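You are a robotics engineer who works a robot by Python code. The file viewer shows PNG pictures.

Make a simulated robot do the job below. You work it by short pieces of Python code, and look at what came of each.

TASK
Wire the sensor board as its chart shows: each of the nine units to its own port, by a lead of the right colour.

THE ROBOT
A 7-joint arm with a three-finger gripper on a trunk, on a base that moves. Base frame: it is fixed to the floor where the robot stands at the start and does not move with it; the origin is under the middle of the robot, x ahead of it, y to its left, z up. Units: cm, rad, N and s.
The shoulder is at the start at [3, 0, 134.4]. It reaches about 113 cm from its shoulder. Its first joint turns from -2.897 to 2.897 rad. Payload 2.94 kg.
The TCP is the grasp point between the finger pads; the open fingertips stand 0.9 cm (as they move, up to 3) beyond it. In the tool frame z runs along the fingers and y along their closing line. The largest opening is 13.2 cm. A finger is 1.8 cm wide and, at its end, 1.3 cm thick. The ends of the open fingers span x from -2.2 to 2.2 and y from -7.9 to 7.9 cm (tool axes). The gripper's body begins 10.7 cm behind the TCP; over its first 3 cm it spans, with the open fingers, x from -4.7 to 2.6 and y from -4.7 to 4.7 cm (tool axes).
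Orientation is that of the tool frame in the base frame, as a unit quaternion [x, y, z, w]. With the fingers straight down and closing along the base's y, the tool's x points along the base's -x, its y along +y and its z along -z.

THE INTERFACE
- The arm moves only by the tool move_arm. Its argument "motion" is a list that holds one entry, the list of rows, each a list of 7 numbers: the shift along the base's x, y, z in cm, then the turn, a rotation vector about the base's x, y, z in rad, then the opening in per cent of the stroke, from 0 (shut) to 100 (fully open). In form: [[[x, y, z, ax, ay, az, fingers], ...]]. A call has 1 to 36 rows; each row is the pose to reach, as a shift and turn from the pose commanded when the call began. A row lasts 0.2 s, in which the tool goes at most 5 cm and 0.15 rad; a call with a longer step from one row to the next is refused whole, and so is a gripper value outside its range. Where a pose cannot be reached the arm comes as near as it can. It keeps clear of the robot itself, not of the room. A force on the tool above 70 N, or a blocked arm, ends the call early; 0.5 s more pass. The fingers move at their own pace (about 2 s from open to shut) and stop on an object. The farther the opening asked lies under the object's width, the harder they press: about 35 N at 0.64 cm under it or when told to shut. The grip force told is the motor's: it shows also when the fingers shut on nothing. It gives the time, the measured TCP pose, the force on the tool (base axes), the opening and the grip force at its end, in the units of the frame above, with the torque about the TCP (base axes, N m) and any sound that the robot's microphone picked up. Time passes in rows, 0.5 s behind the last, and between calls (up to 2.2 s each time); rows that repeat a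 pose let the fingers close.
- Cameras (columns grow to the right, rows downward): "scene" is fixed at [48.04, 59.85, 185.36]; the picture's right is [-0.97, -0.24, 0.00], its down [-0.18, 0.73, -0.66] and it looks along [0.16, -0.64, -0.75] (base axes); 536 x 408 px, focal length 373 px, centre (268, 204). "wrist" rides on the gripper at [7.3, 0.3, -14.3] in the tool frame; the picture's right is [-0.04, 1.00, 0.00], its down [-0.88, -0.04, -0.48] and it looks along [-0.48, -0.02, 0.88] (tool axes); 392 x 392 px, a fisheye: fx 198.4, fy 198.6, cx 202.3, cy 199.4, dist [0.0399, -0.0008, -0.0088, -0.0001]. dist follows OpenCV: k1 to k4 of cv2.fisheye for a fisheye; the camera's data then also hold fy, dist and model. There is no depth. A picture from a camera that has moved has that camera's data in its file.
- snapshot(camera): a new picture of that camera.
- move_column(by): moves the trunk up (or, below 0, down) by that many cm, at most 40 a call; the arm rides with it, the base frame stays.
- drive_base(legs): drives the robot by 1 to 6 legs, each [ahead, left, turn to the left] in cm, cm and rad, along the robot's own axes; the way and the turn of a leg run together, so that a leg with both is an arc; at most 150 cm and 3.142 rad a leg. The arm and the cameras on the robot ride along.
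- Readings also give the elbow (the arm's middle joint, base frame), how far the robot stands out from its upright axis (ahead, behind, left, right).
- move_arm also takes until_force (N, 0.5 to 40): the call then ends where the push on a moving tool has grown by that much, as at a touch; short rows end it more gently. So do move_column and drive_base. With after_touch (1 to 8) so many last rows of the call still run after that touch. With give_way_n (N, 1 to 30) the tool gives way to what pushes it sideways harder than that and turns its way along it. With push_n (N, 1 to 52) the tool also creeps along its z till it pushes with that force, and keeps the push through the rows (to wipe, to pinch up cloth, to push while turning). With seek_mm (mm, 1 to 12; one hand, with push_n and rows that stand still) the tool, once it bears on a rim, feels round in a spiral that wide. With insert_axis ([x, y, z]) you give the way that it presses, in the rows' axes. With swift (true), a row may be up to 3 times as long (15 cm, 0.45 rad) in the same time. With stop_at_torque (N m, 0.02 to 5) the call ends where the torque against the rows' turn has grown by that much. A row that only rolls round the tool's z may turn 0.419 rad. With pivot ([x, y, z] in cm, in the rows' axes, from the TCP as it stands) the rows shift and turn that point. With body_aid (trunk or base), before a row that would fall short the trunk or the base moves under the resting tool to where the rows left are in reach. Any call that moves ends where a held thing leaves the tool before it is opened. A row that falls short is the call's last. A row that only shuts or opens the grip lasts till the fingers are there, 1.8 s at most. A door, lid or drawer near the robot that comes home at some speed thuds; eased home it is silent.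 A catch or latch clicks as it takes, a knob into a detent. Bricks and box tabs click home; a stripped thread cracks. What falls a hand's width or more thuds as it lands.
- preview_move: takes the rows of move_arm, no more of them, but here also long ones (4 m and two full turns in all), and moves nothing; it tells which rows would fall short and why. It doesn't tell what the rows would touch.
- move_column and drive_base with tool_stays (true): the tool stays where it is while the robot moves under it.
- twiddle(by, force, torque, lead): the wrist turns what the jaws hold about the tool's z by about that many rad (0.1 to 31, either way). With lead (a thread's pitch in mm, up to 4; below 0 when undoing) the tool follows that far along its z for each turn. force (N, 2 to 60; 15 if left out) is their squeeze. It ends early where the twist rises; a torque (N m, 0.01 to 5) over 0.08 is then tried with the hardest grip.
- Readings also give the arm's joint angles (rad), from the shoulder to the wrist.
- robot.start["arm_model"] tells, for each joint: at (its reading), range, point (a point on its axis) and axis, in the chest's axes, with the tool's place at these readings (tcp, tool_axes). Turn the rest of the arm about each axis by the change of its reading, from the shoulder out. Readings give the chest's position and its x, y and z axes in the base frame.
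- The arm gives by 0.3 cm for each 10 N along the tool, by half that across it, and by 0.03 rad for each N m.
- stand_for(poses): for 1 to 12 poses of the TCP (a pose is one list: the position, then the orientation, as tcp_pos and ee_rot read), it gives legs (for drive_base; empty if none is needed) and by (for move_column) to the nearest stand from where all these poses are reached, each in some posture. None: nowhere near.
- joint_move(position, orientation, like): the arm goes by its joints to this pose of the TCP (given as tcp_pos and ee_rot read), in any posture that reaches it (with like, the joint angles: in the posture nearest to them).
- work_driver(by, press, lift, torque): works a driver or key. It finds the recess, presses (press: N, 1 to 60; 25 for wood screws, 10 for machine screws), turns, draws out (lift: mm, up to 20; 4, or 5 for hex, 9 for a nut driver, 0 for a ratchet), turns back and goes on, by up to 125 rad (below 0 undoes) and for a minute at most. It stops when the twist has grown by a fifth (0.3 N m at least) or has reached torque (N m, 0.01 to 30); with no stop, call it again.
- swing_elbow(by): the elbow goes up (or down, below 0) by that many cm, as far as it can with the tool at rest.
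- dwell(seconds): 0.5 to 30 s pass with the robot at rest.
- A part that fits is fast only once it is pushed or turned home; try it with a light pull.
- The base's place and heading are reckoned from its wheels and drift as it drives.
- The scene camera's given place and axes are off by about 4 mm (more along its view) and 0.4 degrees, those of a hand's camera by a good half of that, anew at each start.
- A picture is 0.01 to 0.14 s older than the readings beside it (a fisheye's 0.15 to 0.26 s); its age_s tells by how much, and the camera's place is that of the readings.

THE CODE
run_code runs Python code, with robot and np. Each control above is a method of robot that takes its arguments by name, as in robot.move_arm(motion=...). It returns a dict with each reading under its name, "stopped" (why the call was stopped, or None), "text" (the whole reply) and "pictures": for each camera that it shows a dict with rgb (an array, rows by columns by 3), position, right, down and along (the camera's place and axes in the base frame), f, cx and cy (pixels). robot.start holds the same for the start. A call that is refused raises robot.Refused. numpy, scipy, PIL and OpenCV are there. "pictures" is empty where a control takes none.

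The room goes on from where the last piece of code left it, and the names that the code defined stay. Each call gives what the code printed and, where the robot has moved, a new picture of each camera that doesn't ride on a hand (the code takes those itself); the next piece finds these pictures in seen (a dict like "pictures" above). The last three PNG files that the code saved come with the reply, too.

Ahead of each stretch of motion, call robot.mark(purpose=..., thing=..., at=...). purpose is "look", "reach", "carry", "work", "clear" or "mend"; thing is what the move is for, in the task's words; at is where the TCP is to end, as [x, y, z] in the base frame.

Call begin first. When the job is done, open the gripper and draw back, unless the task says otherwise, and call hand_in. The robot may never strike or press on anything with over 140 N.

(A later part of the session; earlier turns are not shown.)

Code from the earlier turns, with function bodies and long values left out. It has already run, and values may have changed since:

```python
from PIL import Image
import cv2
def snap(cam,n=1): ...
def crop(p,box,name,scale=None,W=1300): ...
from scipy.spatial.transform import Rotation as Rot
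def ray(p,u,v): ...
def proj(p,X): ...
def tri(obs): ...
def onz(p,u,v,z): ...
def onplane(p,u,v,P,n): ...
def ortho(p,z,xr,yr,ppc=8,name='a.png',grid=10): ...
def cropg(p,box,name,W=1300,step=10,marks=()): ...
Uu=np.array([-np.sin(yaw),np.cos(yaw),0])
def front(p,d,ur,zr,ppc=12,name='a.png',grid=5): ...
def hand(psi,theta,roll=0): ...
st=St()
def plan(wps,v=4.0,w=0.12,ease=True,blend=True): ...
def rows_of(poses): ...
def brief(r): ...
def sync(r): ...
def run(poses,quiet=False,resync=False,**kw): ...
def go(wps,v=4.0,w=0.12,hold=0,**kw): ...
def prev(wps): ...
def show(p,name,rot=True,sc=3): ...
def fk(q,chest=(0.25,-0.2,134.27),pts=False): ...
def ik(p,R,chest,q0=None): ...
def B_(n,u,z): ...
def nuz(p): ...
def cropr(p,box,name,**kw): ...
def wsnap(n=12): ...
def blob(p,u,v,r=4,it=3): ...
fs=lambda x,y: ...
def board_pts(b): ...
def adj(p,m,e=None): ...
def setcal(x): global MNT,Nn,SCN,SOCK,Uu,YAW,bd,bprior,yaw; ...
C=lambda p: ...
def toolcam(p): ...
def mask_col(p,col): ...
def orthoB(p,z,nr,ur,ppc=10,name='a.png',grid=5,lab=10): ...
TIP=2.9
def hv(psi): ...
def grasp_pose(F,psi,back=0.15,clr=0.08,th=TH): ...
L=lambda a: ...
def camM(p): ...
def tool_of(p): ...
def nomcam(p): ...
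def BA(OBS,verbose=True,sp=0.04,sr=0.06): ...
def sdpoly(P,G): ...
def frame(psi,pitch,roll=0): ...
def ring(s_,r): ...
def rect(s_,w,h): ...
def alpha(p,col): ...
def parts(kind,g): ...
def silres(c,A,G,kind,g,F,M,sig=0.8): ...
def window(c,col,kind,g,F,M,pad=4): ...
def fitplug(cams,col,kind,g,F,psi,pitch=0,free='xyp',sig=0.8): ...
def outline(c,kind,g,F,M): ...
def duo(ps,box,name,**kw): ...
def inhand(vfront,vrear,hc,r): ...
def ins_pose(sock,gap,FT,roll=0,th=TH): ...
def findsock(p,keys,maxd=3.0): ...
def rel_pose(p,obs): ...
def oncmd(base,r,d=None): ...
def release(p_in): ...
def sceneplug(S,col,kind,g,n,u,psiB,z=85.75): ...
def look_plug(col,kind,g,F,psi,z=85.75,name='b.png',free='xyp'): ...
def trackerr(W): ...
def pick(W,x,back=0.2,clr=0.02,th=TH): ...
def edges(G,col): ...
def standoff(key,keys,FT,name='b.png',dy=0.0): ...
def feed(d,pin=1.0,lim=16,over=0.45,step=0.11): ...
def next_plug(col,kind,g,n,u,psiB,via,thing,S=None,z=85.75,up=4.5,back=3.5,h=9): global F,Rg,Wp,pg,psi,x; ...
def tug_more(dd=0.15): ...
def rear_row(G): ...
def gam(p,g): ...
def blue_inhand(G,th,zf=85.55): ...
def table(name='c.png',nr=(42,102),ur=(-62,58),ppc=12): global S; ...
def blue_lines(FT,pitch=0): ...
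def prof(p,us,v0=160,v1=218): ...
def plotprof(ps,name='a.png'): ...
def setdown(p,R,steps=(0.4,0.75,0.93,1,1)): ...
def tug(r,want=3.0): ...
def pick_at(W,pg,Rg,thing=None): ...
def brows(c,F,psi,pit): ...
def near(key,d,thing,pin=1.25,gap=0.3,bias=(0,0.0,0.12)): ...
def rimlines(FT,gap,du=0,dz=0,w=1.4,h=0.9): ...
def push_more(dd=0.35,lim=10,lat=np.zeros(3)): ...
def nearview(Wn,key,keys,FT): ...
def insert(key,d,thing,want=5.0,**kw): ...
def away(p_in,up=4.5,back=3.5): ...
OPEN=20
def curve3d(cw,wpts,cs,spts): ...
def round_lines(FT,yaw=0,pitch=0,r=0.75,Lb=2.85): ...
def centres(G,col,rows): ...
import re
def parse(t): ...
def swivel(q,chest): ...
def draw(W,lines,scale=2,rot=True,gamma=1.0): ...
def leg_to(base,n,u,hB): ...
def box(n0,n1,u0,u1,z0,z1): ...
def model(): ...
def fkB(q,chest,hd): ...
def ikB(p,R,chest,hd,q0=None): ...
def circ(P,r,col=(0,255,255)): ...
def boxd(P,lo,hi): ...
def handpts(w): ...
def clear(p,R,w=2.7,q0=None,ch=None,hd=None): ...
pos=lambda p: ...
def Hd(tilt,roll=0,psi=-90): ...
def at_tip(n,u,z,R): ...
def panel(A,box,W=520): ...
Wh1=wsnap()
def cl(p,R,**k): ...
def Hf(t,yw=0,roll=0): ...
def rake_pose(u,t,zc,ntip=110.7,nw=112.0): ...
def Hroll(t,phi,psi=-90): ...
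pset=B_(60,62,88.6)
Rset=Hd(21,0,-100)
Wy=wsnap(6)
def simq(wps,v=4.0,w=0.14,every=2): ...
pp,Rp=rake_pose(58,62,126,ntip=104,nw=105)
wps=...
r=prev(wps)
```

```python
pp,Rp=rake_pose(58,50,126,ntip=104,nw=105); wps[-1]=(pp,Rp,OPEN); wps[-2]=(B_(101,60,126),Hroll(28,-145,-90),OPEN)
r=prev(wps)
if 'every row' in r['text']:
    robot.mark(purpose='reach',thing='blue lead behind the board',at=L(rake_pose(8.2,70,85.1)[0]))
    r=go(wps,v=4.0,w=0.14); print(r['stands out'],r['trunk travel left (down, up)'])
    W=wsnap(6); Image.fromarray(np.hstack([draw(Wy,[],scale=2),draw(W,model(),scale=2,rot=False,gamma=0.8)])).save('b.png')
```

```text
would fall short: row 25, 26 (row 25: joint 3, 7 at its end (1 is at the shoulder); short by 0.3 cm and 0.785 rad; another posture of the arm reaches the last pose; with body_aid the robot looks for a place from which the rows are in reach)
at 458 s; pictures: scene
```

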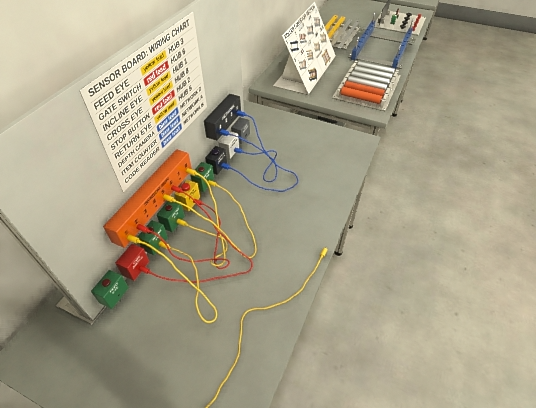

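```python
def probe(ps):
    """q7 at the end of these rows, from the roll at which the preview falls short"""
    if len(ps)>24: ps=[ps[i] for i in np.linspace(0,len(ps)-1,24).astype(int)]
    p_,R_,g_=ps[-1]; ex=[(p_,R_*Rot.from_euler('z',-0.27*k),g_) for k in range(1,13)]
    t=robot.preview_move(motion=[rows_of(ps+ex)])['text']; m=re.search(r'row (\d+)',t)
    return (None if m is None else round(-3.0+0.27*(int(m.group(1))-len(ps)-0.5),2)),t[:130]
ps=plan(wps,4.0,0.14); print(len(ps))
for k in (1,3,5,8,12,16,19,22,len(ps)): print(k,nuz(ps[k-1][0]).round(0),probe(ps[:k]))
```

```text
28
1 [60. 62. 91.] (-0.71, 'would fall short: row 10, 11, 12, 13 (row 10: joint 3, 7 at its end (1 is at the shoulder); short by 0.2 cm and 0.209 rad; another')
3 [63. 62. 97.] (-0.71, 'would fall short: row 12, 13, 14 (row 12: joint 3, 7 at its end (1 is at the shoulder); short by 0.2 cm and 0.07 rad; another post')
5 [ 67.  61. 102.] (-0.71, 'would fall short: row 14, 15 (row 14: joint 3, 7 at its end (1 is at the shoulder); short by 0.1 cm and 0.209 rad; another posture')
8 [ 74.  60. 109.] (-0.97, 'would fall short: row 16 (row 16: joint 3, 7 at its end (1 is at the shoulder); short by 0.2 cm and 0.07 rad; another posture of t')
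12 [ 83.  60. 115.] (None, 'every row is in reach')
16 [ 92.  60. 121.] (-1.78, 'would fall short: row 21, 22 (row 21: joint 3, 7 at its end (1 is at the shoulder); short by 0.2 cm and 0.349 rad; another posture')
19 [ 96.  60. 123.] (-2.05, 'would fall short: row 23, 24 (row 23: joint 3, 7 at its end (1 is at the shoulder); short by 0.1 cm and 0.384 rad; another posture')
22 [101.  60. 126.] (-2.59, 'would fall short: row 24, 25, 26, 27 (row 24: joint 3, 7 at its end (1 is at the shoulder); short by 0.3 cm and 0.611 rad; another')
28 [104.  59. 130.] (-3.41, 'would fall short: row 23, 24, 25, 26, 27, 28, 29 (row 23: joint 3, 7 at its end (1 is at the shoulder); short by 0.3 cm and 0.838 ')
at 458 s; pictures: scene
```

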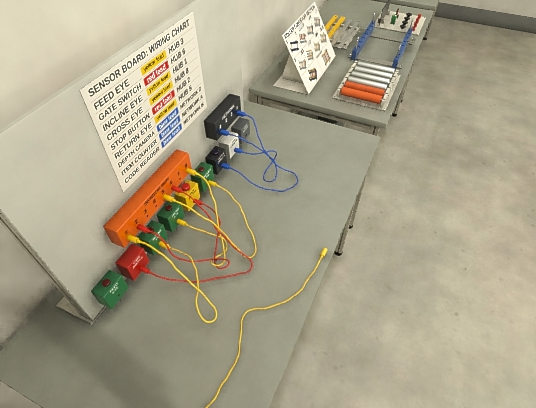

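```python
for t1,t2,t3 in [(0,-5,15),(-8,-10,10)]:
    wps=[(st.p+[0,0,5],Hd(14,0,-100),OPEN),(B_(70,61,108),Hroll(t1,-35,-96),OPEN),(B_(88,62,120),Hroll(t2,-90,-92),OPEN),(B_(100,61,126),Hroll(t3,-130,-90),OPEN),(pp,Rp,OPEN)]
    ps=plan(wps,4.0,0.14); print(t1,len(ps)); prev(wps)
    for k in (16,22,26,len(ps)): print(k,nuz(ps[k-1][0]).round(0),probe(ps[:k])[0])
simq(wps,every=3)
```

```text
0 29
would fall short: row 26, 27, 28 (row 26: joint 3, 7 at its end (1 is at the shoulder); short by 0.2 cm and 0.873 rad; another posture of the arm reaches the last pose; with body_aid the robot looks for a place from which the rows are in reach)
16 [ 91.  62. 121.] -1.78
22 [101.  61. 127.] -2.59
26 [103.  59. 129.] -2.87
29 [104.  59. 130.] -3.41
-8 29
would fall short: row 26, 27, 28 (row 26: joint 3, 7 at its end (1 is at the shoulder); short by 0.2 cm and 0.873 rad; another posture of the arm reaches the last pose; with body_aid the robot looks for a place from which the rows are in reach)
16 [ 91.  62. 122.] -1.78
22 [101.  61. 127.] -2.59
26 [103.  59. 129.] -2.87
29 [104.  59. 130.] -3.41
0 [60. 62. 91.] [0.0, 37.7, 40.1, 35.5, 51.5, 87.1] [ 0.57  0.28  1.33  1.13  0.85  0.15 -1.2 ]
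3 [ 64.  62. 100.] [0.0, 33.0, 38.0, 30.3, 48.4, 96.7] [ 0.47  0.32  0.91  1.42  0.12  0.43 -0.67]
6 [ 70.  61. 107.] [0.0, 26.0, 33.9, 23.8, 41.9, 104.1] [ 0.34  0.28  0.79  1.42 -0.03  0.77 -0.78]
9 [ 77.  61. 113.] [0.0, 19.0, 29.8, 18.3, 34.4, 109.2] [ 0.21  0.19  0.76  1.48 -0.01  0.87 -1.07]
12 [ 84.  62. 117.] [0.0, 12.4, 26.4, 11.5, 27.9, 114.1] [ 0.07  0.11  0.72  1.52  0.01  0.96 -1.37]
15 [ 91.  62. 122.] [0.0, 8.9, 22.0, 7.9, 21.0, 118.4] [-0.07  0.02  0.71  1.56 -0.01  0.94 -1.62]
18 [ 97.  61. 125.] [0.0, 10.5, 15.8, 8.1, 13.7, 121.4] [-0.21 -0.1   0.72  1.63 -0.06  0.8  -1.83]
21 [101.  61. 127.] [0.0, 14.1, 11.1, 7.8, 9.2, 123.0] [-0.34 -0.21  0.76  1.7  -0.28  0.64 -1.88]
24 [102.  60. 128.] [0.0, 18.1, 8.6, 7.0, 7.7, 124.1] [-0.44 -0.38  0.92  1.73 -0.77  0.5  -1.68]
27 [104.  59. 129.] [0.0, 21.1, 8.5, 6.9, 8.0, 125.7] [-0.5  -0.63  1.22  1.66 -1.29  0.44 -1.47]
at 458 s; pictures: scene
```

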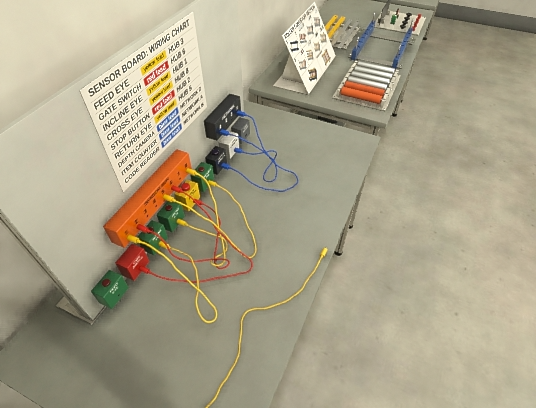

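```python
def rows_of(poses):
    out=[]; last=np.zeros(3)
    for p,R,g in poses:
        v=(R*st.R.inv()).as_rotvec(); m=np.linalg.norm(v)
        if m>1e-6:
            v2=v*(m-2*np.pi)/m
            if np.linalg.norm(v2-last)<np.linalg.norm(v-last): v=v2
        last=v; out.append([*map(float,p-st.p),*map(float,v),float(g)])
    return out
wps=[(st.p+[0,0,5],Hd(16,0,-100),OPEN),(B_(72,60,108),Hroll(10,-40,-96),OPEN),(B_(90,60,120),Hroll(12,-95,-92),OPEN),(B_(101,60,126),Hroll(28,-145,-90),OPEN),(pp,Rp,OPEN)]
r=prev(wps)
if 'every row' in r['text']:
    robot.mark(purpose='reach',thing='blue lead behind the board',at=L(rake_pose(8.2,70,85.1)[0]))
    r=go(wps,v=4.0,w=0.14); print(r['stands out'],r['trunk travel left (down, up)'])
    W=wsnap(6); Image.fromarray(np.hstack([draw(Wy,[],scale=2),draw(W,model(),scale=2,rot=False,gamma=0.8)])).save('b.png')
```

```text
every row is in reach
t 465.9 tcp [113.39, 37.37, 129.62] F [0.0, 0.3, 0.6] T [-0.02, -0.02, 0.03] w 2.65 gf 0.1 stop None
   q [-0.499, -0.56, 1.119, 1.749, -1.464, 0.424, -1.328] elbow [107.4, 89.38, 171.93] chest [107.31, 95.22, 136.12] joints allow a turn about the tool's z of: [4.712, -2.094]
   err [-0.16 -0.07  0.07] [ 0.45  0.04 -0.2 ]
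[59.7, 29.8, 27.2, 27.0] [-42.3, 11.7]
at 466 s; pictures: scene, b.png
```

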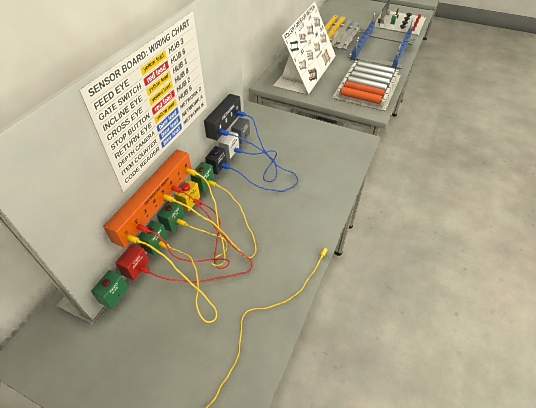

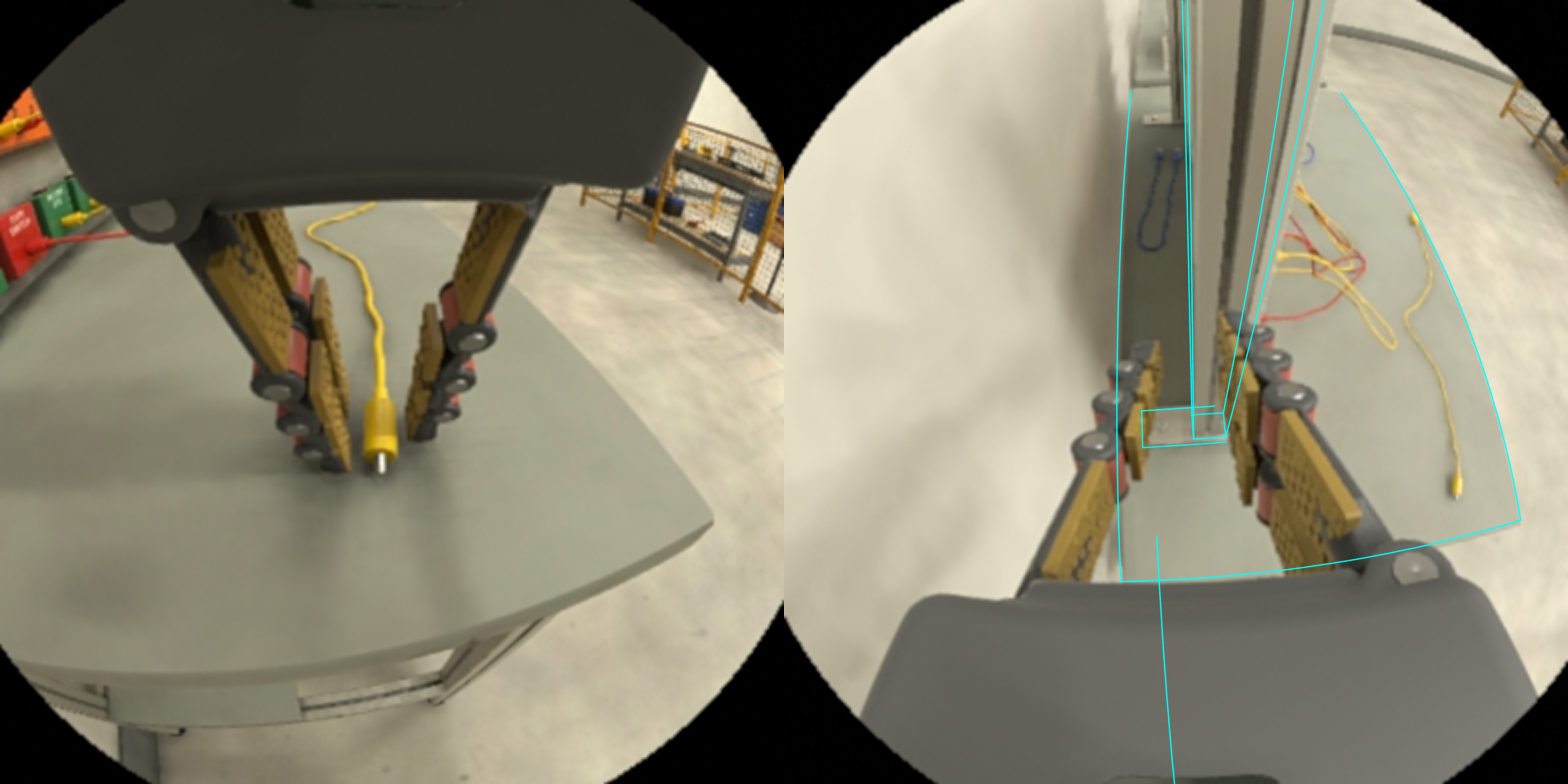

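```python
Wm0=W; bx=np.array(st.last['robot x, y, heading'])
l4,b4=leg_to(bx,87.4,116.2,-15); print(l4)
r=robot.drive_base(legs=[l4],tool_stays=True); st.last=r; sync(r); brief(r); bx=np.array(r['robot x, y, heading']); print(nuz(np.r_[bx[:2],0]),np.rad2deg(bx[2])-YAW,nuz(st.p),r['stopped'],r['stands out'])
Wm1=wsnap(6)
if not r['stopped'] and np.linalg.norm(st.p-pp)<1.5:
    r=robot.move_column(by=-33); st.last=r; sync(r); brief(r); print(nuz(st.p),r['stopped'])
    Wm2=wsnap(); Image.fromarray(np.hstack([draw(Wm1,model(),scale=2,rot=False,gamma=0.8),draw(Wm2,model(),scale=2,rot=False,gamma=0.8)])).save('b.png')
    q_=dict(C(Wm2)); q_['rgb']=(255*(Wm2['rgb']/255.)**0.6).astype(np.uint8); orthoB(q_,85.2,(97,120),(-30,75),ppc=14,name='a.png')
```

```text
[-0.82, 2.04, 1.2865]
t 474.6 tcp [113.15, 37.43, 129.69] F [0.5, -0.6, -0.2] T [-0.01, 0.02, -0.02] w 2.65 gf 0.2 stop None
   q [0.674, -0.513, 1.082, 1.738, -1.525, 0.328, -1.356] elbow [111.62, 90.08, 172.15] chest [108.64, 96.49, 135.69] cut short: leg 1
[ 87.53 116.02   0.  ] -29.350090297338816 [103.71  58.72 129.69] None [45.6, 29.2, 27.0, 46.5]
t 479.6 tcp [113.09, 37.42, 96.8] F [0.7, 0.1, 0.0] T [0.02, 0.03, 0.02] w 2.65 gf 0.2 stop None
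   q [0.672, -0.534, 1.127, 1.712, -1.52, 0.33, -1.361] elbow [111.57, 90.33, 138.93] chest [108.59, 96.49, 103.33] 
[103.65  58.7   96.8 ] None
at 480 s; pictures: scene, b.png, a.png
```

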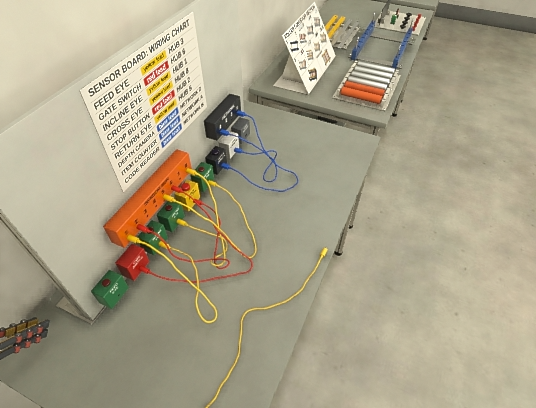

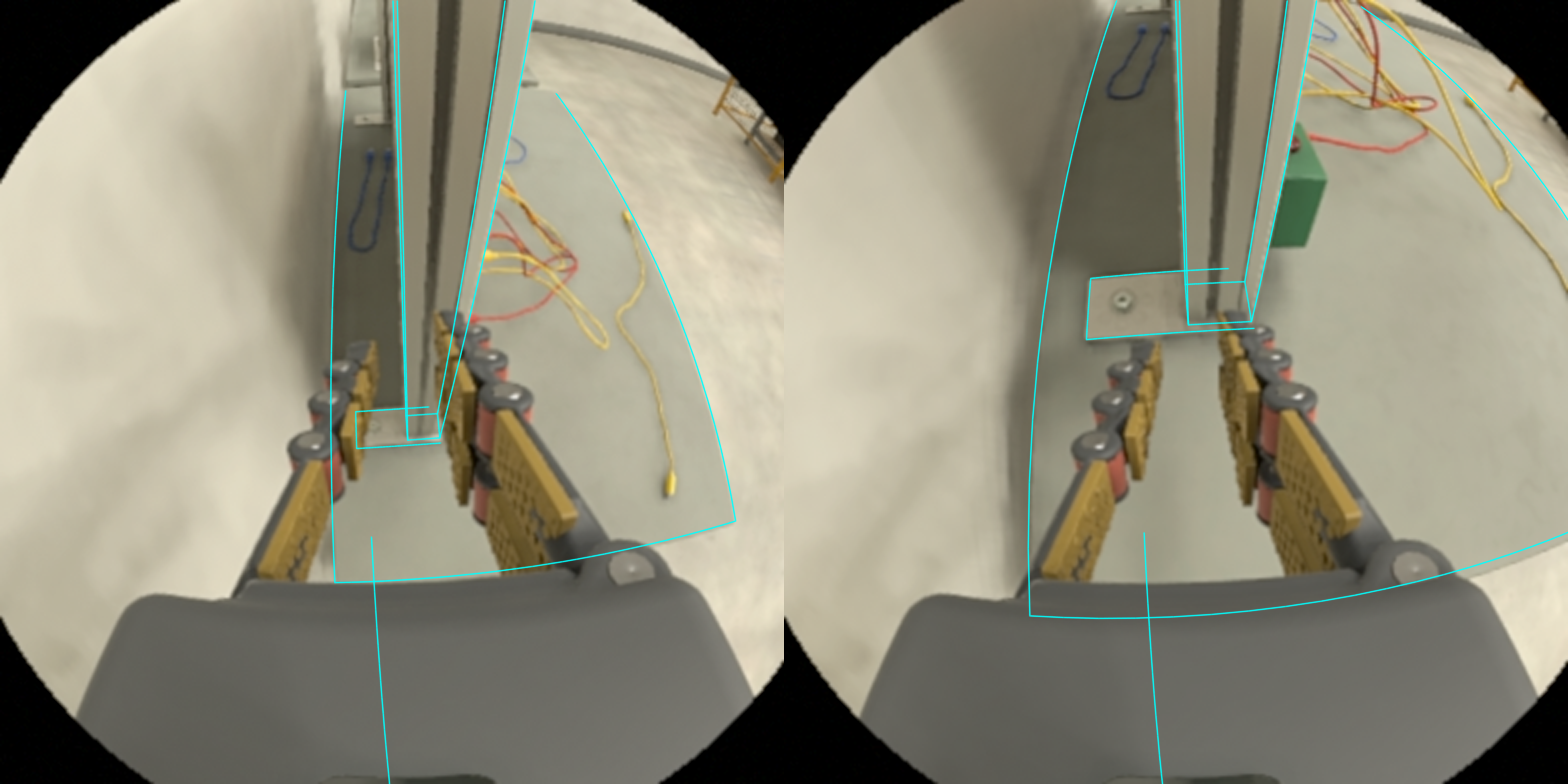

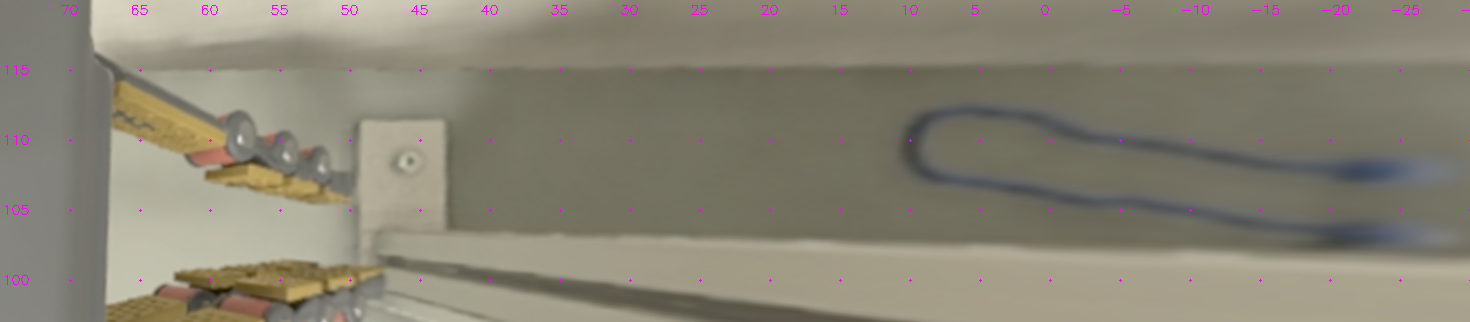

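```python
def edge_n(W,z,us,nr,sign=None):
    """n of the strongest brightness step along n at each u, on the plane z"""
    c=C(W); g=W['rgb'].astype(np.float32).mean(2); out=[]
    ns=np.arange(nr[0],nr[1],0.03)
    for u in us:
        P=np.array([[B_(n,u+du,z) for n in ns] for du in (-0.5,0,0.5)]); uv=proj(c,P).astype(np.float32)
        p=cv2.remap(g,uv[...,0],uv[...,1],cv2.INTER_CUBIC).mean(0); dd=np.gradient(cv2.GaussianBlur(p[None],(0,0),4)[0]); dd=np.abs(dd) if sign is None else dd*sign
        out.append(ns[dd.argmax()])
    return np.round(out,2)
for nm,W_ in [('Wh1',Wh1),('Wm0',Wm0),('Wm1',Wm1),('Wm2',Wm2)]:
    print(nm,'cam',nuz(C(W_)['position']).round(1),'table edge',edge_n(W_,85,[40,30,15,0,-15],(113.8,116.2),1),'plate back',edge_n(W_,85.6,[45,47.5],(110,112.3),-1))
c=C(Wm2); g=Wm2['rgb'].astype(np.float32).mean(2)
for W_ in (Wm0,Wm1,Wm2):
    c=C(W_); g=W_['rgb'].astype(np.float32).mean(2); o=[]
    for z in (90,95,100,105,110,120,130):
        ns=np.arange(102.3,104.5,0.02); uv=proj(c,np.array([B_(n,48.3,z) for n in ns])).astype(np.float32)
        if uv[:,1].min()<2 or uv[:,1].max()>390: continue
        p=cv2.remap(g,uv[None,:,0],uv[None,:,1],cv2.INTER_CUBIC)[0]; dd=np.gradient(cv2.GaussianBlur(p[None],(0,0),4)[0]); o.append((z,round(ns[dd.argmin()],2)))
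    print(o)
cropr(Wm2,(150,10,260,190),'a.png',W=700,step=10,gamma=0.6)
```

```text
Wh1 cam [110.4  47.3 106.3] table edge [114.73 114.61 115.21 115.66 114.31] plate back [110.75 110.75]
Wm0 cam [104.3  65.1 144.4] table edge [114.31 114.94 114.94 114.64 114.64] plate back [110.15 110.21]
Wm1 cam [104.1  65.  144.3] table edge [114.07 115.3  115.45 115.54 115.78] plate back [111.56 111.98]
Wm2 cam [104.   65.1 111.5] table edge [115.27 115.33 115.33 115.54 115.63] plate back [111.32 111.23]
[(90, np.float64(103.18)), (95, np.float64(103.32)), (100, np.float64(103.3)), (105, np.float64(103.24)), (110, np.float64(103.22)), (120, np.float64(103.12)), (130, np.float64(103.2))]
[(90, np.float64(103.34)), (95, np.float64(103.66)), (100, np.float64(103.68)), (105, np.float64(103.68)), (110, np.float64(103.68)), (120, np.float64(103.54)), (130, np.float64(103.56))]
[(90, np.float64(103.38)), (95, np.float64(103.58)), (100, np.float64(103.6)), (105, np.float64(103.54))]
at 480 s; pictures: a.png
```

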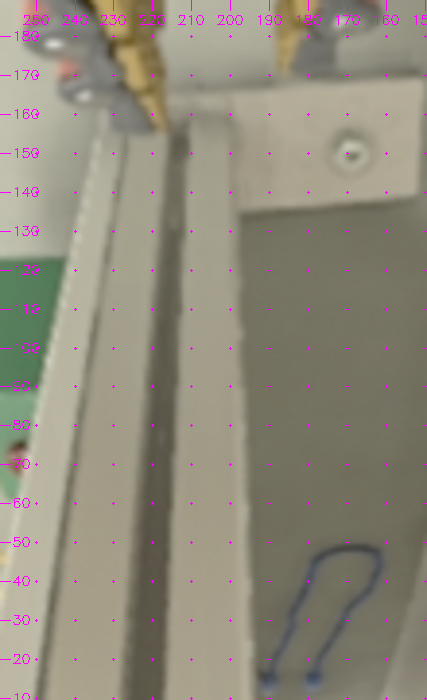

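```python
WALL=118.3
def clear(p,R,w=2.7,q0=None,ch=None,hd=None):
    ch=np.array(st.last['chest position']) if ch is None else ch; hd=bx[2] if hd is None else hd
    q,e=ikB(p,R,ch,hd,np.array(st.last['joint angles']) if q0 is None else q0); _,_,J=fkB(q,ch,hd)
    Sp=[(J[5]+(J[4]-J[5])*k,4.2) for k in np.linspace(0,1,20)]+[(J[4]+(J[3]-J[4])*k,4.6) for k in np.linspace(0,1,6)]+[(J[3],5.9)]+[(J[5]+(J[6]-J[5])*k,4.1) for k in (0.5,1.0)]
    A=np.array([pos(s) for s,_ in Sp]); rr=np.array([r_ for _,r_ in Sp]); H=np.array([pos(h) for h in p+R.apply(handpts(w))])
    post=(np.array([98,44.3,85]),np.array([103.4,48.4,144.5])); brd=(np.array([98,-43.6,85]),np.array([99.8,48.4,144.5]))
    return dict(ik=round(e,2),armpost=round((boxd(A,*post)-rr).min(),1),armwall=round((WALL-A[:,0]-rr).min(),1),handpost=round(min(boxd(H,*post).min(),boxd(H,*brd).min()),1),handwall=round(WALL-H[:,0].max(),1),low=round(H[:,2].min(),1),wrist=pos(J[5]).round(1),q=q.round(2))
def RK(u,t,zc,ntip,nw,g=OPEN): p_,R_=rake_pose(u,t,zc,ntip,nw); return (p_,R_,g)
w1=[RK(54,56,91,110.3,110.6),RK(44,63,89.5,110.7,110.9),RK(30,68,89,110.7,111.2),RK(18,71,88.5,110.8,111.9)]
w2=[RK(8.1,72,87.6,110.9,112.5)]
simq(w1+w2,v=2.6,w=0.09,every=2); print(cl(*w2[0][:2])); r=prev(w1+w2+[RK(8.1,72,85.05,110.9,112.5)])
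```

```text
0 [105.  58.  96.] [0.0, 21.0, 8.5, 6.1, 8.0, 92.7] [ 0.65 -0.53  1.18  1.65 -1.56  0.34 -1.32]
2 [109.  56.  95.] [0.0, 20.2, 4.6, 4.8, 4.0, 91.3] [ 0.58 -0.53  1.36  1.47 -1.69  0.4  -1.15]
4 [110.  51.  94.] [0.0, 17.0, 3.4, 4.4, 2.7, 90.3] [ 0.59 -0.46  1.49  1.26 -1.83  0.42 -1.03]
6 [111.  46.  93.] [0.0, 13.0, 3.2, 3.5, 2.5, 89.5] [ 0.62 -0.35  1.57  1.05 -1.95  0.42 -0.95]
8 [111.  41.  93.] [0.0, 9.0, 3.1, 2.8, 2.4, 89.2] [ 0.66 -0.2   1.56  0.87 -2.01  0.41 -0.92]
10 [111.  36.  92.] [0.0, 5.5, 3.0, 2.5, 2.3, 89.0] [ 0.69 -0.02  1.5   0.72 -2.04  0.4  -0.91]
12 [111.  31.  92.] [0.0, 3.7, 2.8, 2.6, 2.2, 88.8] [ 0.71  0.16  1.41  0.6  -2.06  0.38 -0.92]
14 [111.  26.  92.] [0.0, 3.9, 2.5, 3.1, 2.0, 88.6] [ 0.74  0.35  1.26  0.51 -2.04  0.37 -0.96]
16 [111.  21.  92.] [0.0, 3.2, 2.2, 6.5, 1.8, 88.4] [ 0.75  0.56  1.08  0.44 -2.    0.36 -1.02]
18 [111.  16.  91.] [0.0, 2.1, 1.9, 6.7, 1.6, 88.0] [ 0.77  0.79  0.83  0.41 -1.91  0.34 -1.12]
20 [111.  11.  91.] [0.0, 1.3, 1.7, 6.8, 1.3, 87.5] [ 0.78  1.03  0.52  0.42 -1.77  0.32 -1.27]
{'ik': 0.0, 'armpost': 1.1, 'armwall': 1.6, 'handpost': 6.8, 'handwall': 1.3, 'low': 87.5, 'wrist': [112.5, 35.6, 98.8], 'q': [0.78, 1.1, 0.41, 0.47, -1.78, 0.32, -1.26]}
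every row is in reach
at 480 s; pictures: scene
```

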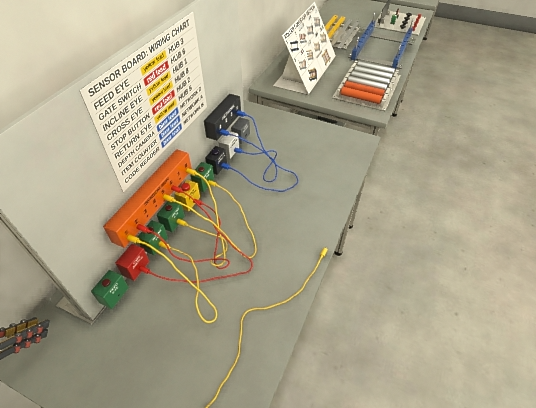

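```python
r=go(w1,v=2.6,w=0.09)
Wk=wsnap(); c=C(Wk); print(cl(st.p,st.R))
q_=dict(c); q_['rgb']=(255*(Wk['rgb']/255.)**0.6).astype(np.uint8); orthoB(q_,85.25,(97,120),(-30,35),ppc=22,name='a.png')
Image.fromarray(draw(Wk,[],scale=3,rot=False,gamma=0.6)).save('b.png')
print(edge_n(Wk,85,[25,20,10,0,-15],(113.8,116.2),1))
```

```text
t 484.5 tcp [112.9, -1.9, 91.41] F [-0.9, 0.0, 0.7] T [-0.01, 0.0, 0.02] w 2.65 gf 0.0 stop None
   q [0.754, 0.555, 1.072, 0.457, -2.032, 0.367, -0.979] elbow [114.2, 61.01, 117.4] chest [108.54, 96.08, 103.4] joints allow a turn about the tool's z of: [4.363, -2.443]
   err [ 0.22  0.03 -0.11] [-0.09  0.08  0.01]
{'ik': 0.0, 'armpost': 3.0, 'armwall': 2.2, 'handpost': 6.5, 'handwall': 1.7, 'low': 88.4, 'wrist': [111.9, 45.3, 100.2], 'q': [0.75, 0.58, 1.05, 0.46, -2.02, 0.36, -0.99]}
[115.36 114.46 115.42 115.51 115.6 ]
at 485 s; pictures: scene, a.png, b.png
```

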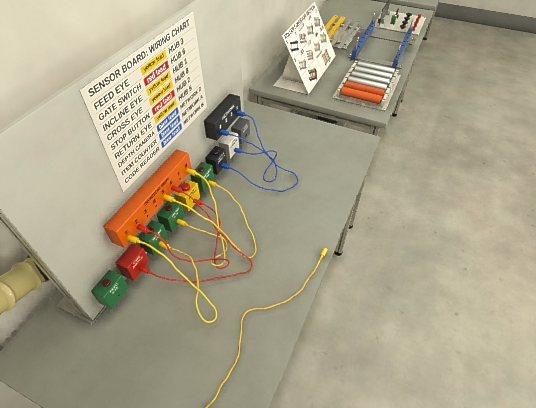

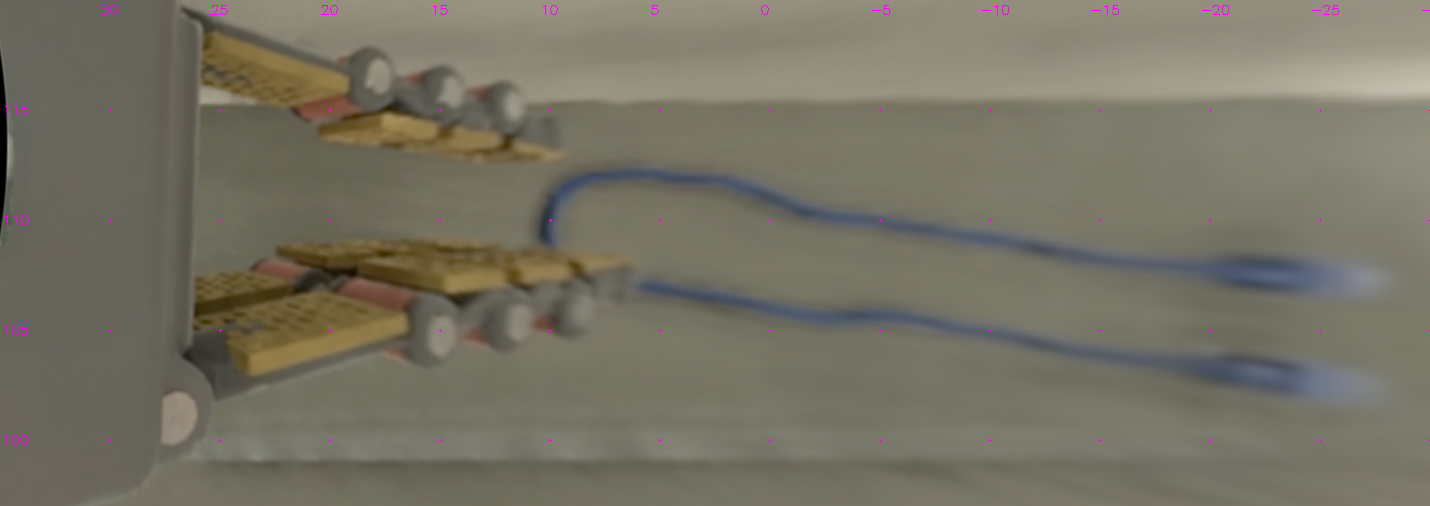

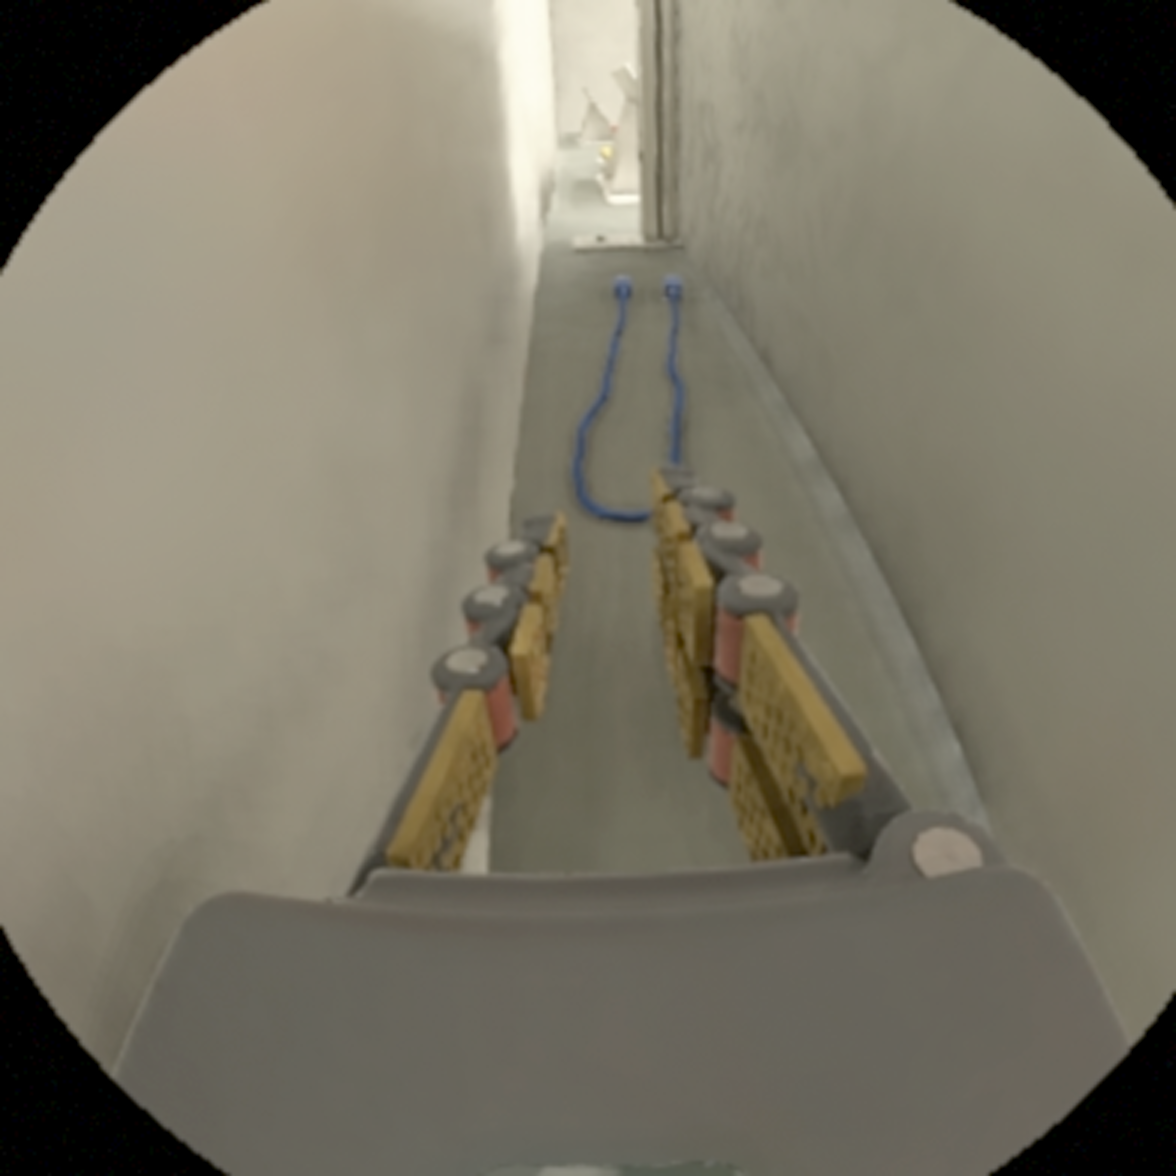

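```python
w2=[RK(11,72,87.2,110.75,112.25),RK(8.4,72,86.3,110.75,112.35),RK(8.4,72,84.85,110.75,112.35)]
ps=plan(w2[:2],v=1.0,w=0.05)+[RK(8.4,72,z,110.75,112.35) for z in np.arange(86.0,84.8,-0.13)]
print(cl(*ps[-1][:2]),len(ps))
r=run(ps,until_force=3.0)
corner=lambda p,R:nuz(p+R.apply([-2.2,0,TIP]))
print('corner',corner(np.array(r['tcp_pos']),Rot.from_quat(r['ee_rot'])),r['stopped'])
Wk=wsnap(); print(corner(*tool_of(Wk)))
Image.fromarray(np.hstack([draw(Wk,[],scale=2,rot=False,gamma=0.6),cropr(Wk,(165,140,245,220),None,W=784,step=10,gamma=0.55)[::-1,::-1]])).save('b.png')
```

```text
{'ik': 0.0, 'armpost': 1.0, 'armwall': 1.8, 'handpost': 6.7, 'handwall': 1.5, 'low': 84.7, 'wrist': [112.3, 35.9, 96.1], 'q': [0.78, 1.09, 0.52, 0.39, -1.84, 0.33, -1.2]} 22
t 491.2 tcp [110.83, -11.56, 88.01] F [0.1, -0.1, 1.6] T [-0.02, 0.05, -0.02] w 2.65 gf 0.0 stop stopped in row 22: the force on the tool changed by as much as was asked; the commanded pose now lies on the row's line, as far along as the tool got
   q [0.784, 1.058, 0.536, 0.394, -1.833, 0.332, -1.201] elbow [114.04, 53.18, 110.06] chest [108.54, 96.13, 103.4] joints allow a turn about the tool's z of: [4.538, -2.094] | stopped in row 22: the force on the tool changed by as much as was asked; the commanded pose now lies on the row's line, as far along as the tool got
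   err [ 0.   -0.26  0.19] [ 0.19 -0.03 -0.3 ]
corner [110.79   8.15  85.02] stopped in row 22: the force on the tool changed by as much as was asked; the commanded pose now lies on the row's line, as far along as the tool got
[110.98   8.29  85.03]
at 491 s; pictures: scene, b.png
```

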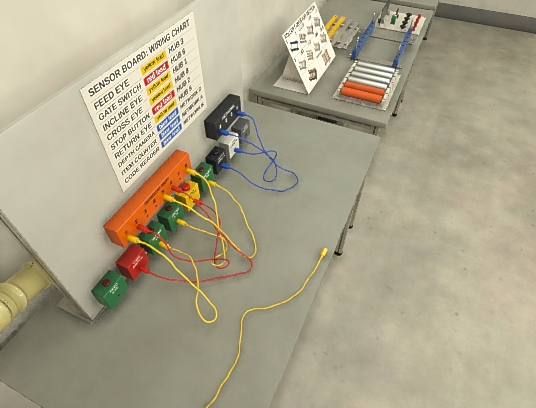

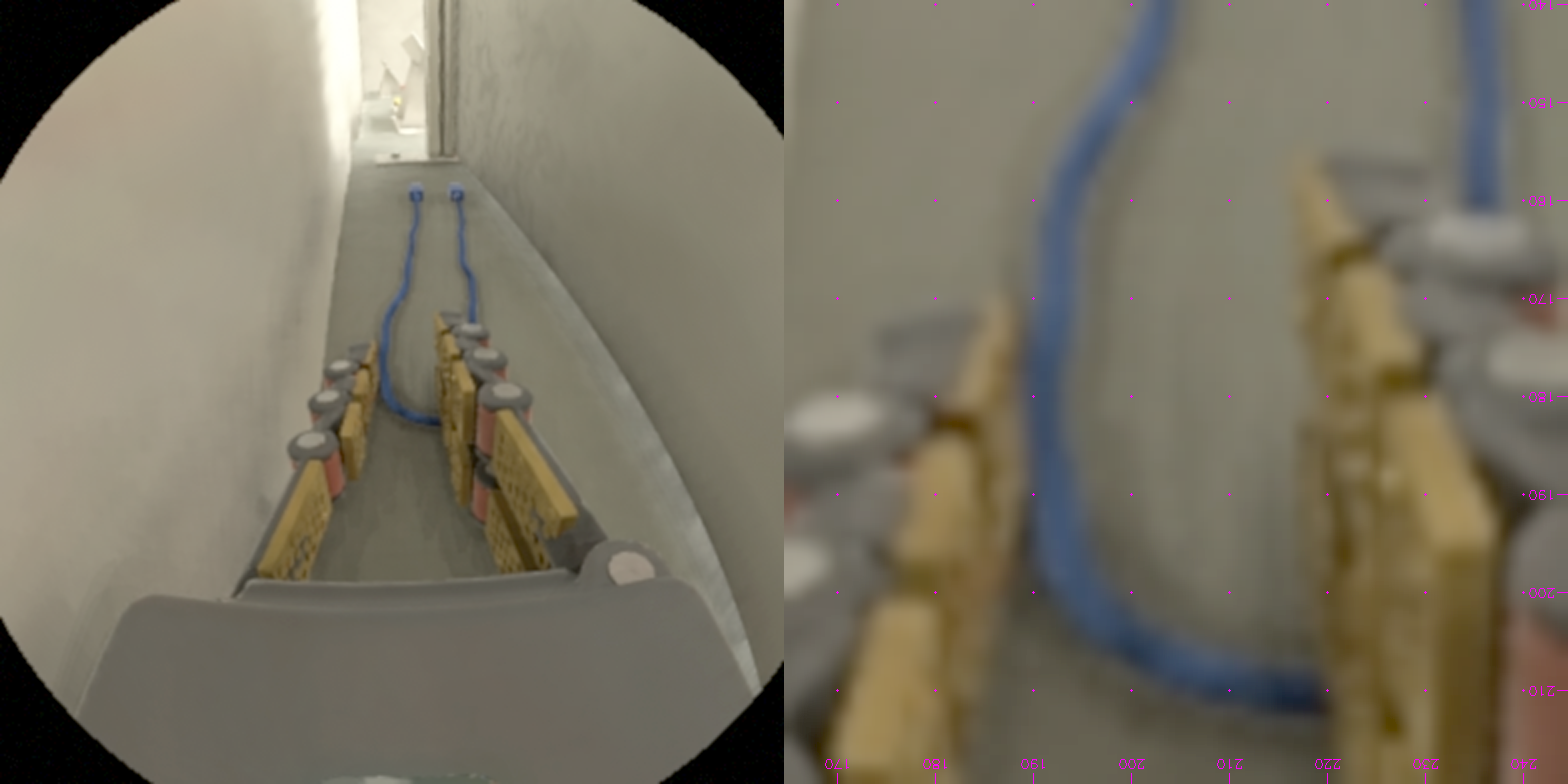

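```python
st.p,st.R,_=RK(8.4,72,85.03,110.75,112.35)
robot.mark(purpose='work',thing='blue lead behind the board (draw it out)',at=L(RK(41,4,85.1,111,112)[0]))
def rake(us):
    U=[8.4,12,17,24,32,41]; T=[72,61,50,38,23,4]
    return [RK(u,np.interp(u,U,T),85.1,np.interp(u,[8.4,41],[110.75,111.0]),np.interp(u,[8.4,24,41],[112.35,112.15,111.9])) for u in us]
ps=rake([8.6,9.0,9.7,10.5,11.5,12.7,14,15.5,17,18.5,19.5,20])
q0=None
for w in ps[::3]+rake([24,32,41]): o=cl(w[0],w[1],q0=q0); q0=np.array(o['q']); print(o)
r=robot.preview_move(motion=[rows_of(ps+rake(np.arange(22,41.1,2)))]); print(r['text'])
if 'every row' in r['text']:
    r=run(ps); print('corner',corner(np.array(r['tcp_pos']),Rot.from_quat(r['ee_rot'])))
    Wk=wsnap(); Image.fromarray(np.hstack([draw(Wk,[],scale=2,rot=False,gamma=0.6),cropr(Wk,(165,140,245,220),None,W=784,step=10,gamma=0.55)[::-1,::-1]])).save('b.png')
```

```text
{'ik': 0.0, 'armpost': 1.1, 'armwall': 1.8, 'handpost': 6.7, 'handwall': 1.5, 'low': 85.0, 'wrist': [112.3, 36.0, 96.6], 'q': [0.78, 1.08, 0.51, 0.41, -1.81, 0.32, -1.22]}
{'ik': 0.0, 'armpost': 1.2, 'armwall': 1.8, 'handpost': 6.7, 'handwall': 1.5, 'low': 85.0, 'wrist': [112.3, 36.6, 99.4], 'q': [0.78, 1.04, 0.38, 0.61, -1.62, 0.3, -1.4]}
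{'ik': 0.0, 'armpost': 1.3, 'armwall': 1.8, 'handpost': 6.7, 'handwall': 1.5, 'low': 84.9, 'wrist': [112.3, 37.6, 103.3], 'q': [0.78, 1.03, 0.19, 0.85, -1.19, 0.3, -1.81]}
{'ik': 0.0, 'armpost': 1.6, 'armwall': 1.9, 'handpost': 6.7, 'handwall': 1.5, 'low': 84.9, 'wrist': [112.2, 38.9, 106.8], 'q': [0.77, 0.99, 0.1, 0.99, -0.76, 0.37, -2.22]}
{'ik': 0.0, 'armpost': 2.0, 'armwall': 1.9, 'handpost': 6.7, 'handwall': 1.6, 'low': 84.9, 'wrist': [112.2, 40.5, 109.8], 'q': [0.77, 0.92, 0.07, 1.08, -0.48, 0.49, -2.48]}
{'ik': 0.0, 'armpost': 2.1, 'armwall': 2.1, 'handpost': 4.1, 'handwall': 1.6, 'low': 85.0, 'wrist': [112.0, 41.6, 113.3], 'q': [0.77, 0.87, 0.05, 1.13, -0.22, 0.73, -2.7]}
{'ik': 0.0, 'armpost': 1.8, 'armwall': 2.2, 'handpost': 3.3, 'handwall': 1.7, 'low': 85.0, 'wrist': [111.9, 40.9, 114.9], 'q': [0.77, 0.88, 0.02, 1.1, -0.06, 1.08, -2.83]}
every row is in reach
t 493.8 tcp [113.0, -1.49, 88.83] F [-0.3, -0.8, 2.1] T [-0.03, 0.08, 0.0] w 2.65 gf 0.3 stop None
   q [0.773, 0.984, -0.002, 1.101, -0.712, 0.382, -2.255] elbow [114.03, 55.6, 124.72] chest [108.54, 96.15, 103.41] joints allow a turn about the tool's z of: [5.411, -0.698]
   err [ 0.16 -0.    0.12] [-0.25 -0.   -0.16]
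corner [111.    20.02  85.23]
at 494 s; pictures: scene, b.png
```

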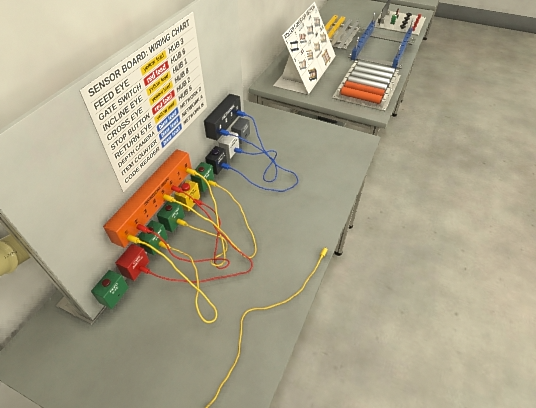

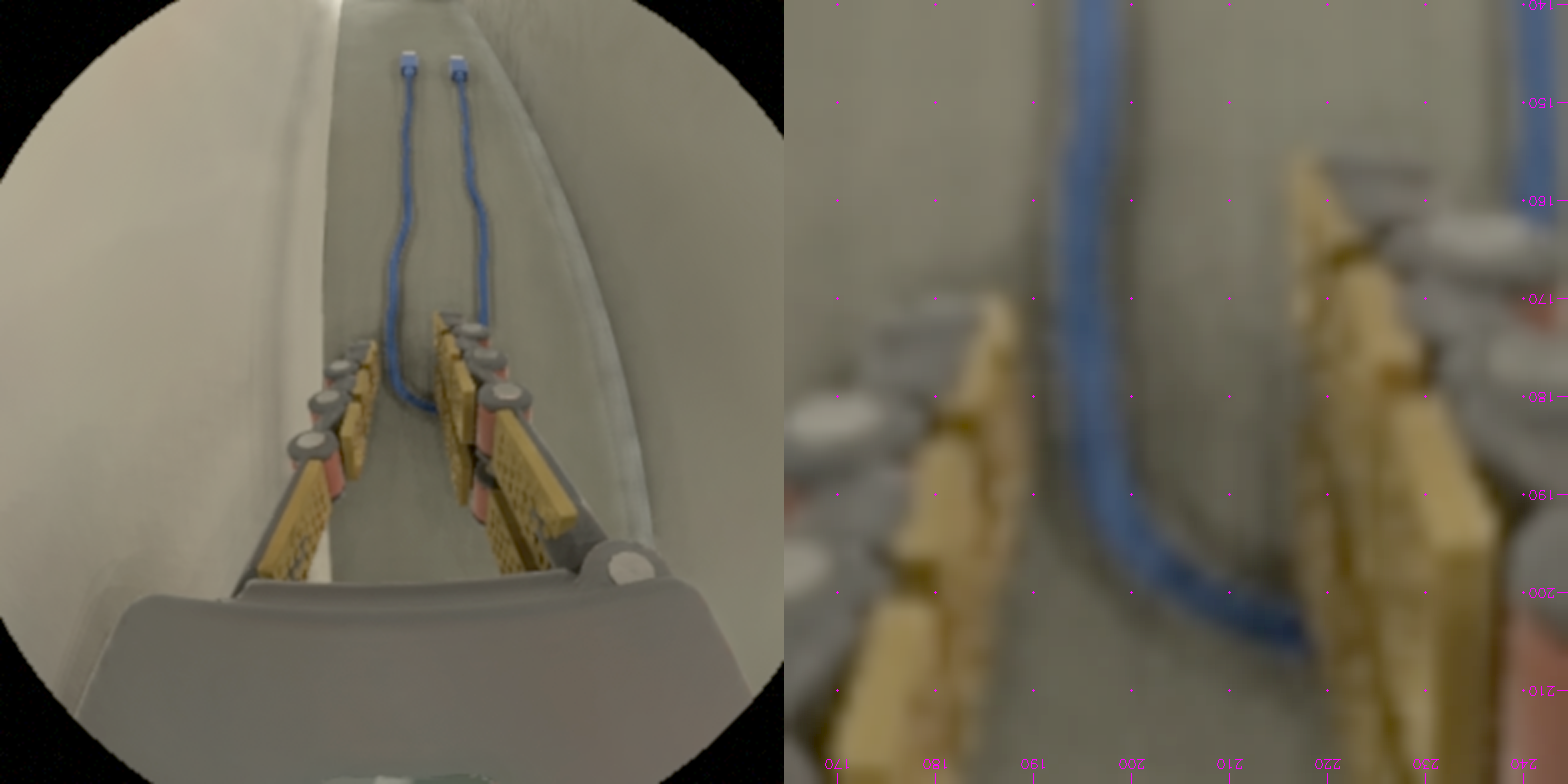

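```python
def rake(us,z=85.0):
    U=[8.4,12,17,24,32,40.8]; T=[72,61,50,38,22,2]
    return [RK(u,np.interp(u,U,T),z,np.interp(u,[8.4,41],[110.75,111.1]),np.interp(u,[8.4,24,41],[112.35,112.15,111.8])) for u in us]
ps=rake([20.6,21.8,23.4,25.2,27,29,31,33,35,36.8,38.4,39.6,40.4,40.8])
print(cl(*ps[-1][:2]))
r=run(ps); print('corner',corner(np.array(r['tcp_pos']),Rot.from_quat(r['ee_rot'])))
Wk=wsnap(); print(corner(*tool_of(Wk)))
Image.fromarray(np.hstack([draw(Wk,[],scale=2,rot=False,gamma=0.6),cropr(Wk,(165,140,245,220),None,W=784,step=10,gamma=0.55)[::-1,::-1]])).save('b.png')
```

```text
{'ik': 0.0, 'armpost': 1.4, 'armwall': 2.3, 'handpost': 3.3, 'handwall': 1.7, 'low': 84.9, 'wrist': [111.8, 39.6, 114.8], 'q': [0.78, 0.95, -0.06, 1.09, -0.04, 1.14, -2.84]}
t 497.0 tcp [116.86, 16.36, 87.99] F [-0.2, -1.4, 2.2] T [0.05, 0.08, 0.02] w 2.65 gf 0.0 stop None
   q [0.777, 0.93, -0.068, 1.124, -0.038, 1.117, -2.841] elbow [113.88, 57.26, 128.23] chest [108.55, 96.18, 103.41] joints allow a turn about the tool's z of: [5.76, -0.175]
   err [0.29 0.02 0.02] [-0.31  0.18  0.12]
corner [111.37  40.86  85.  ]
[111.31  40.95  85.07]
at 497 s; pictures: scene, b.png
```

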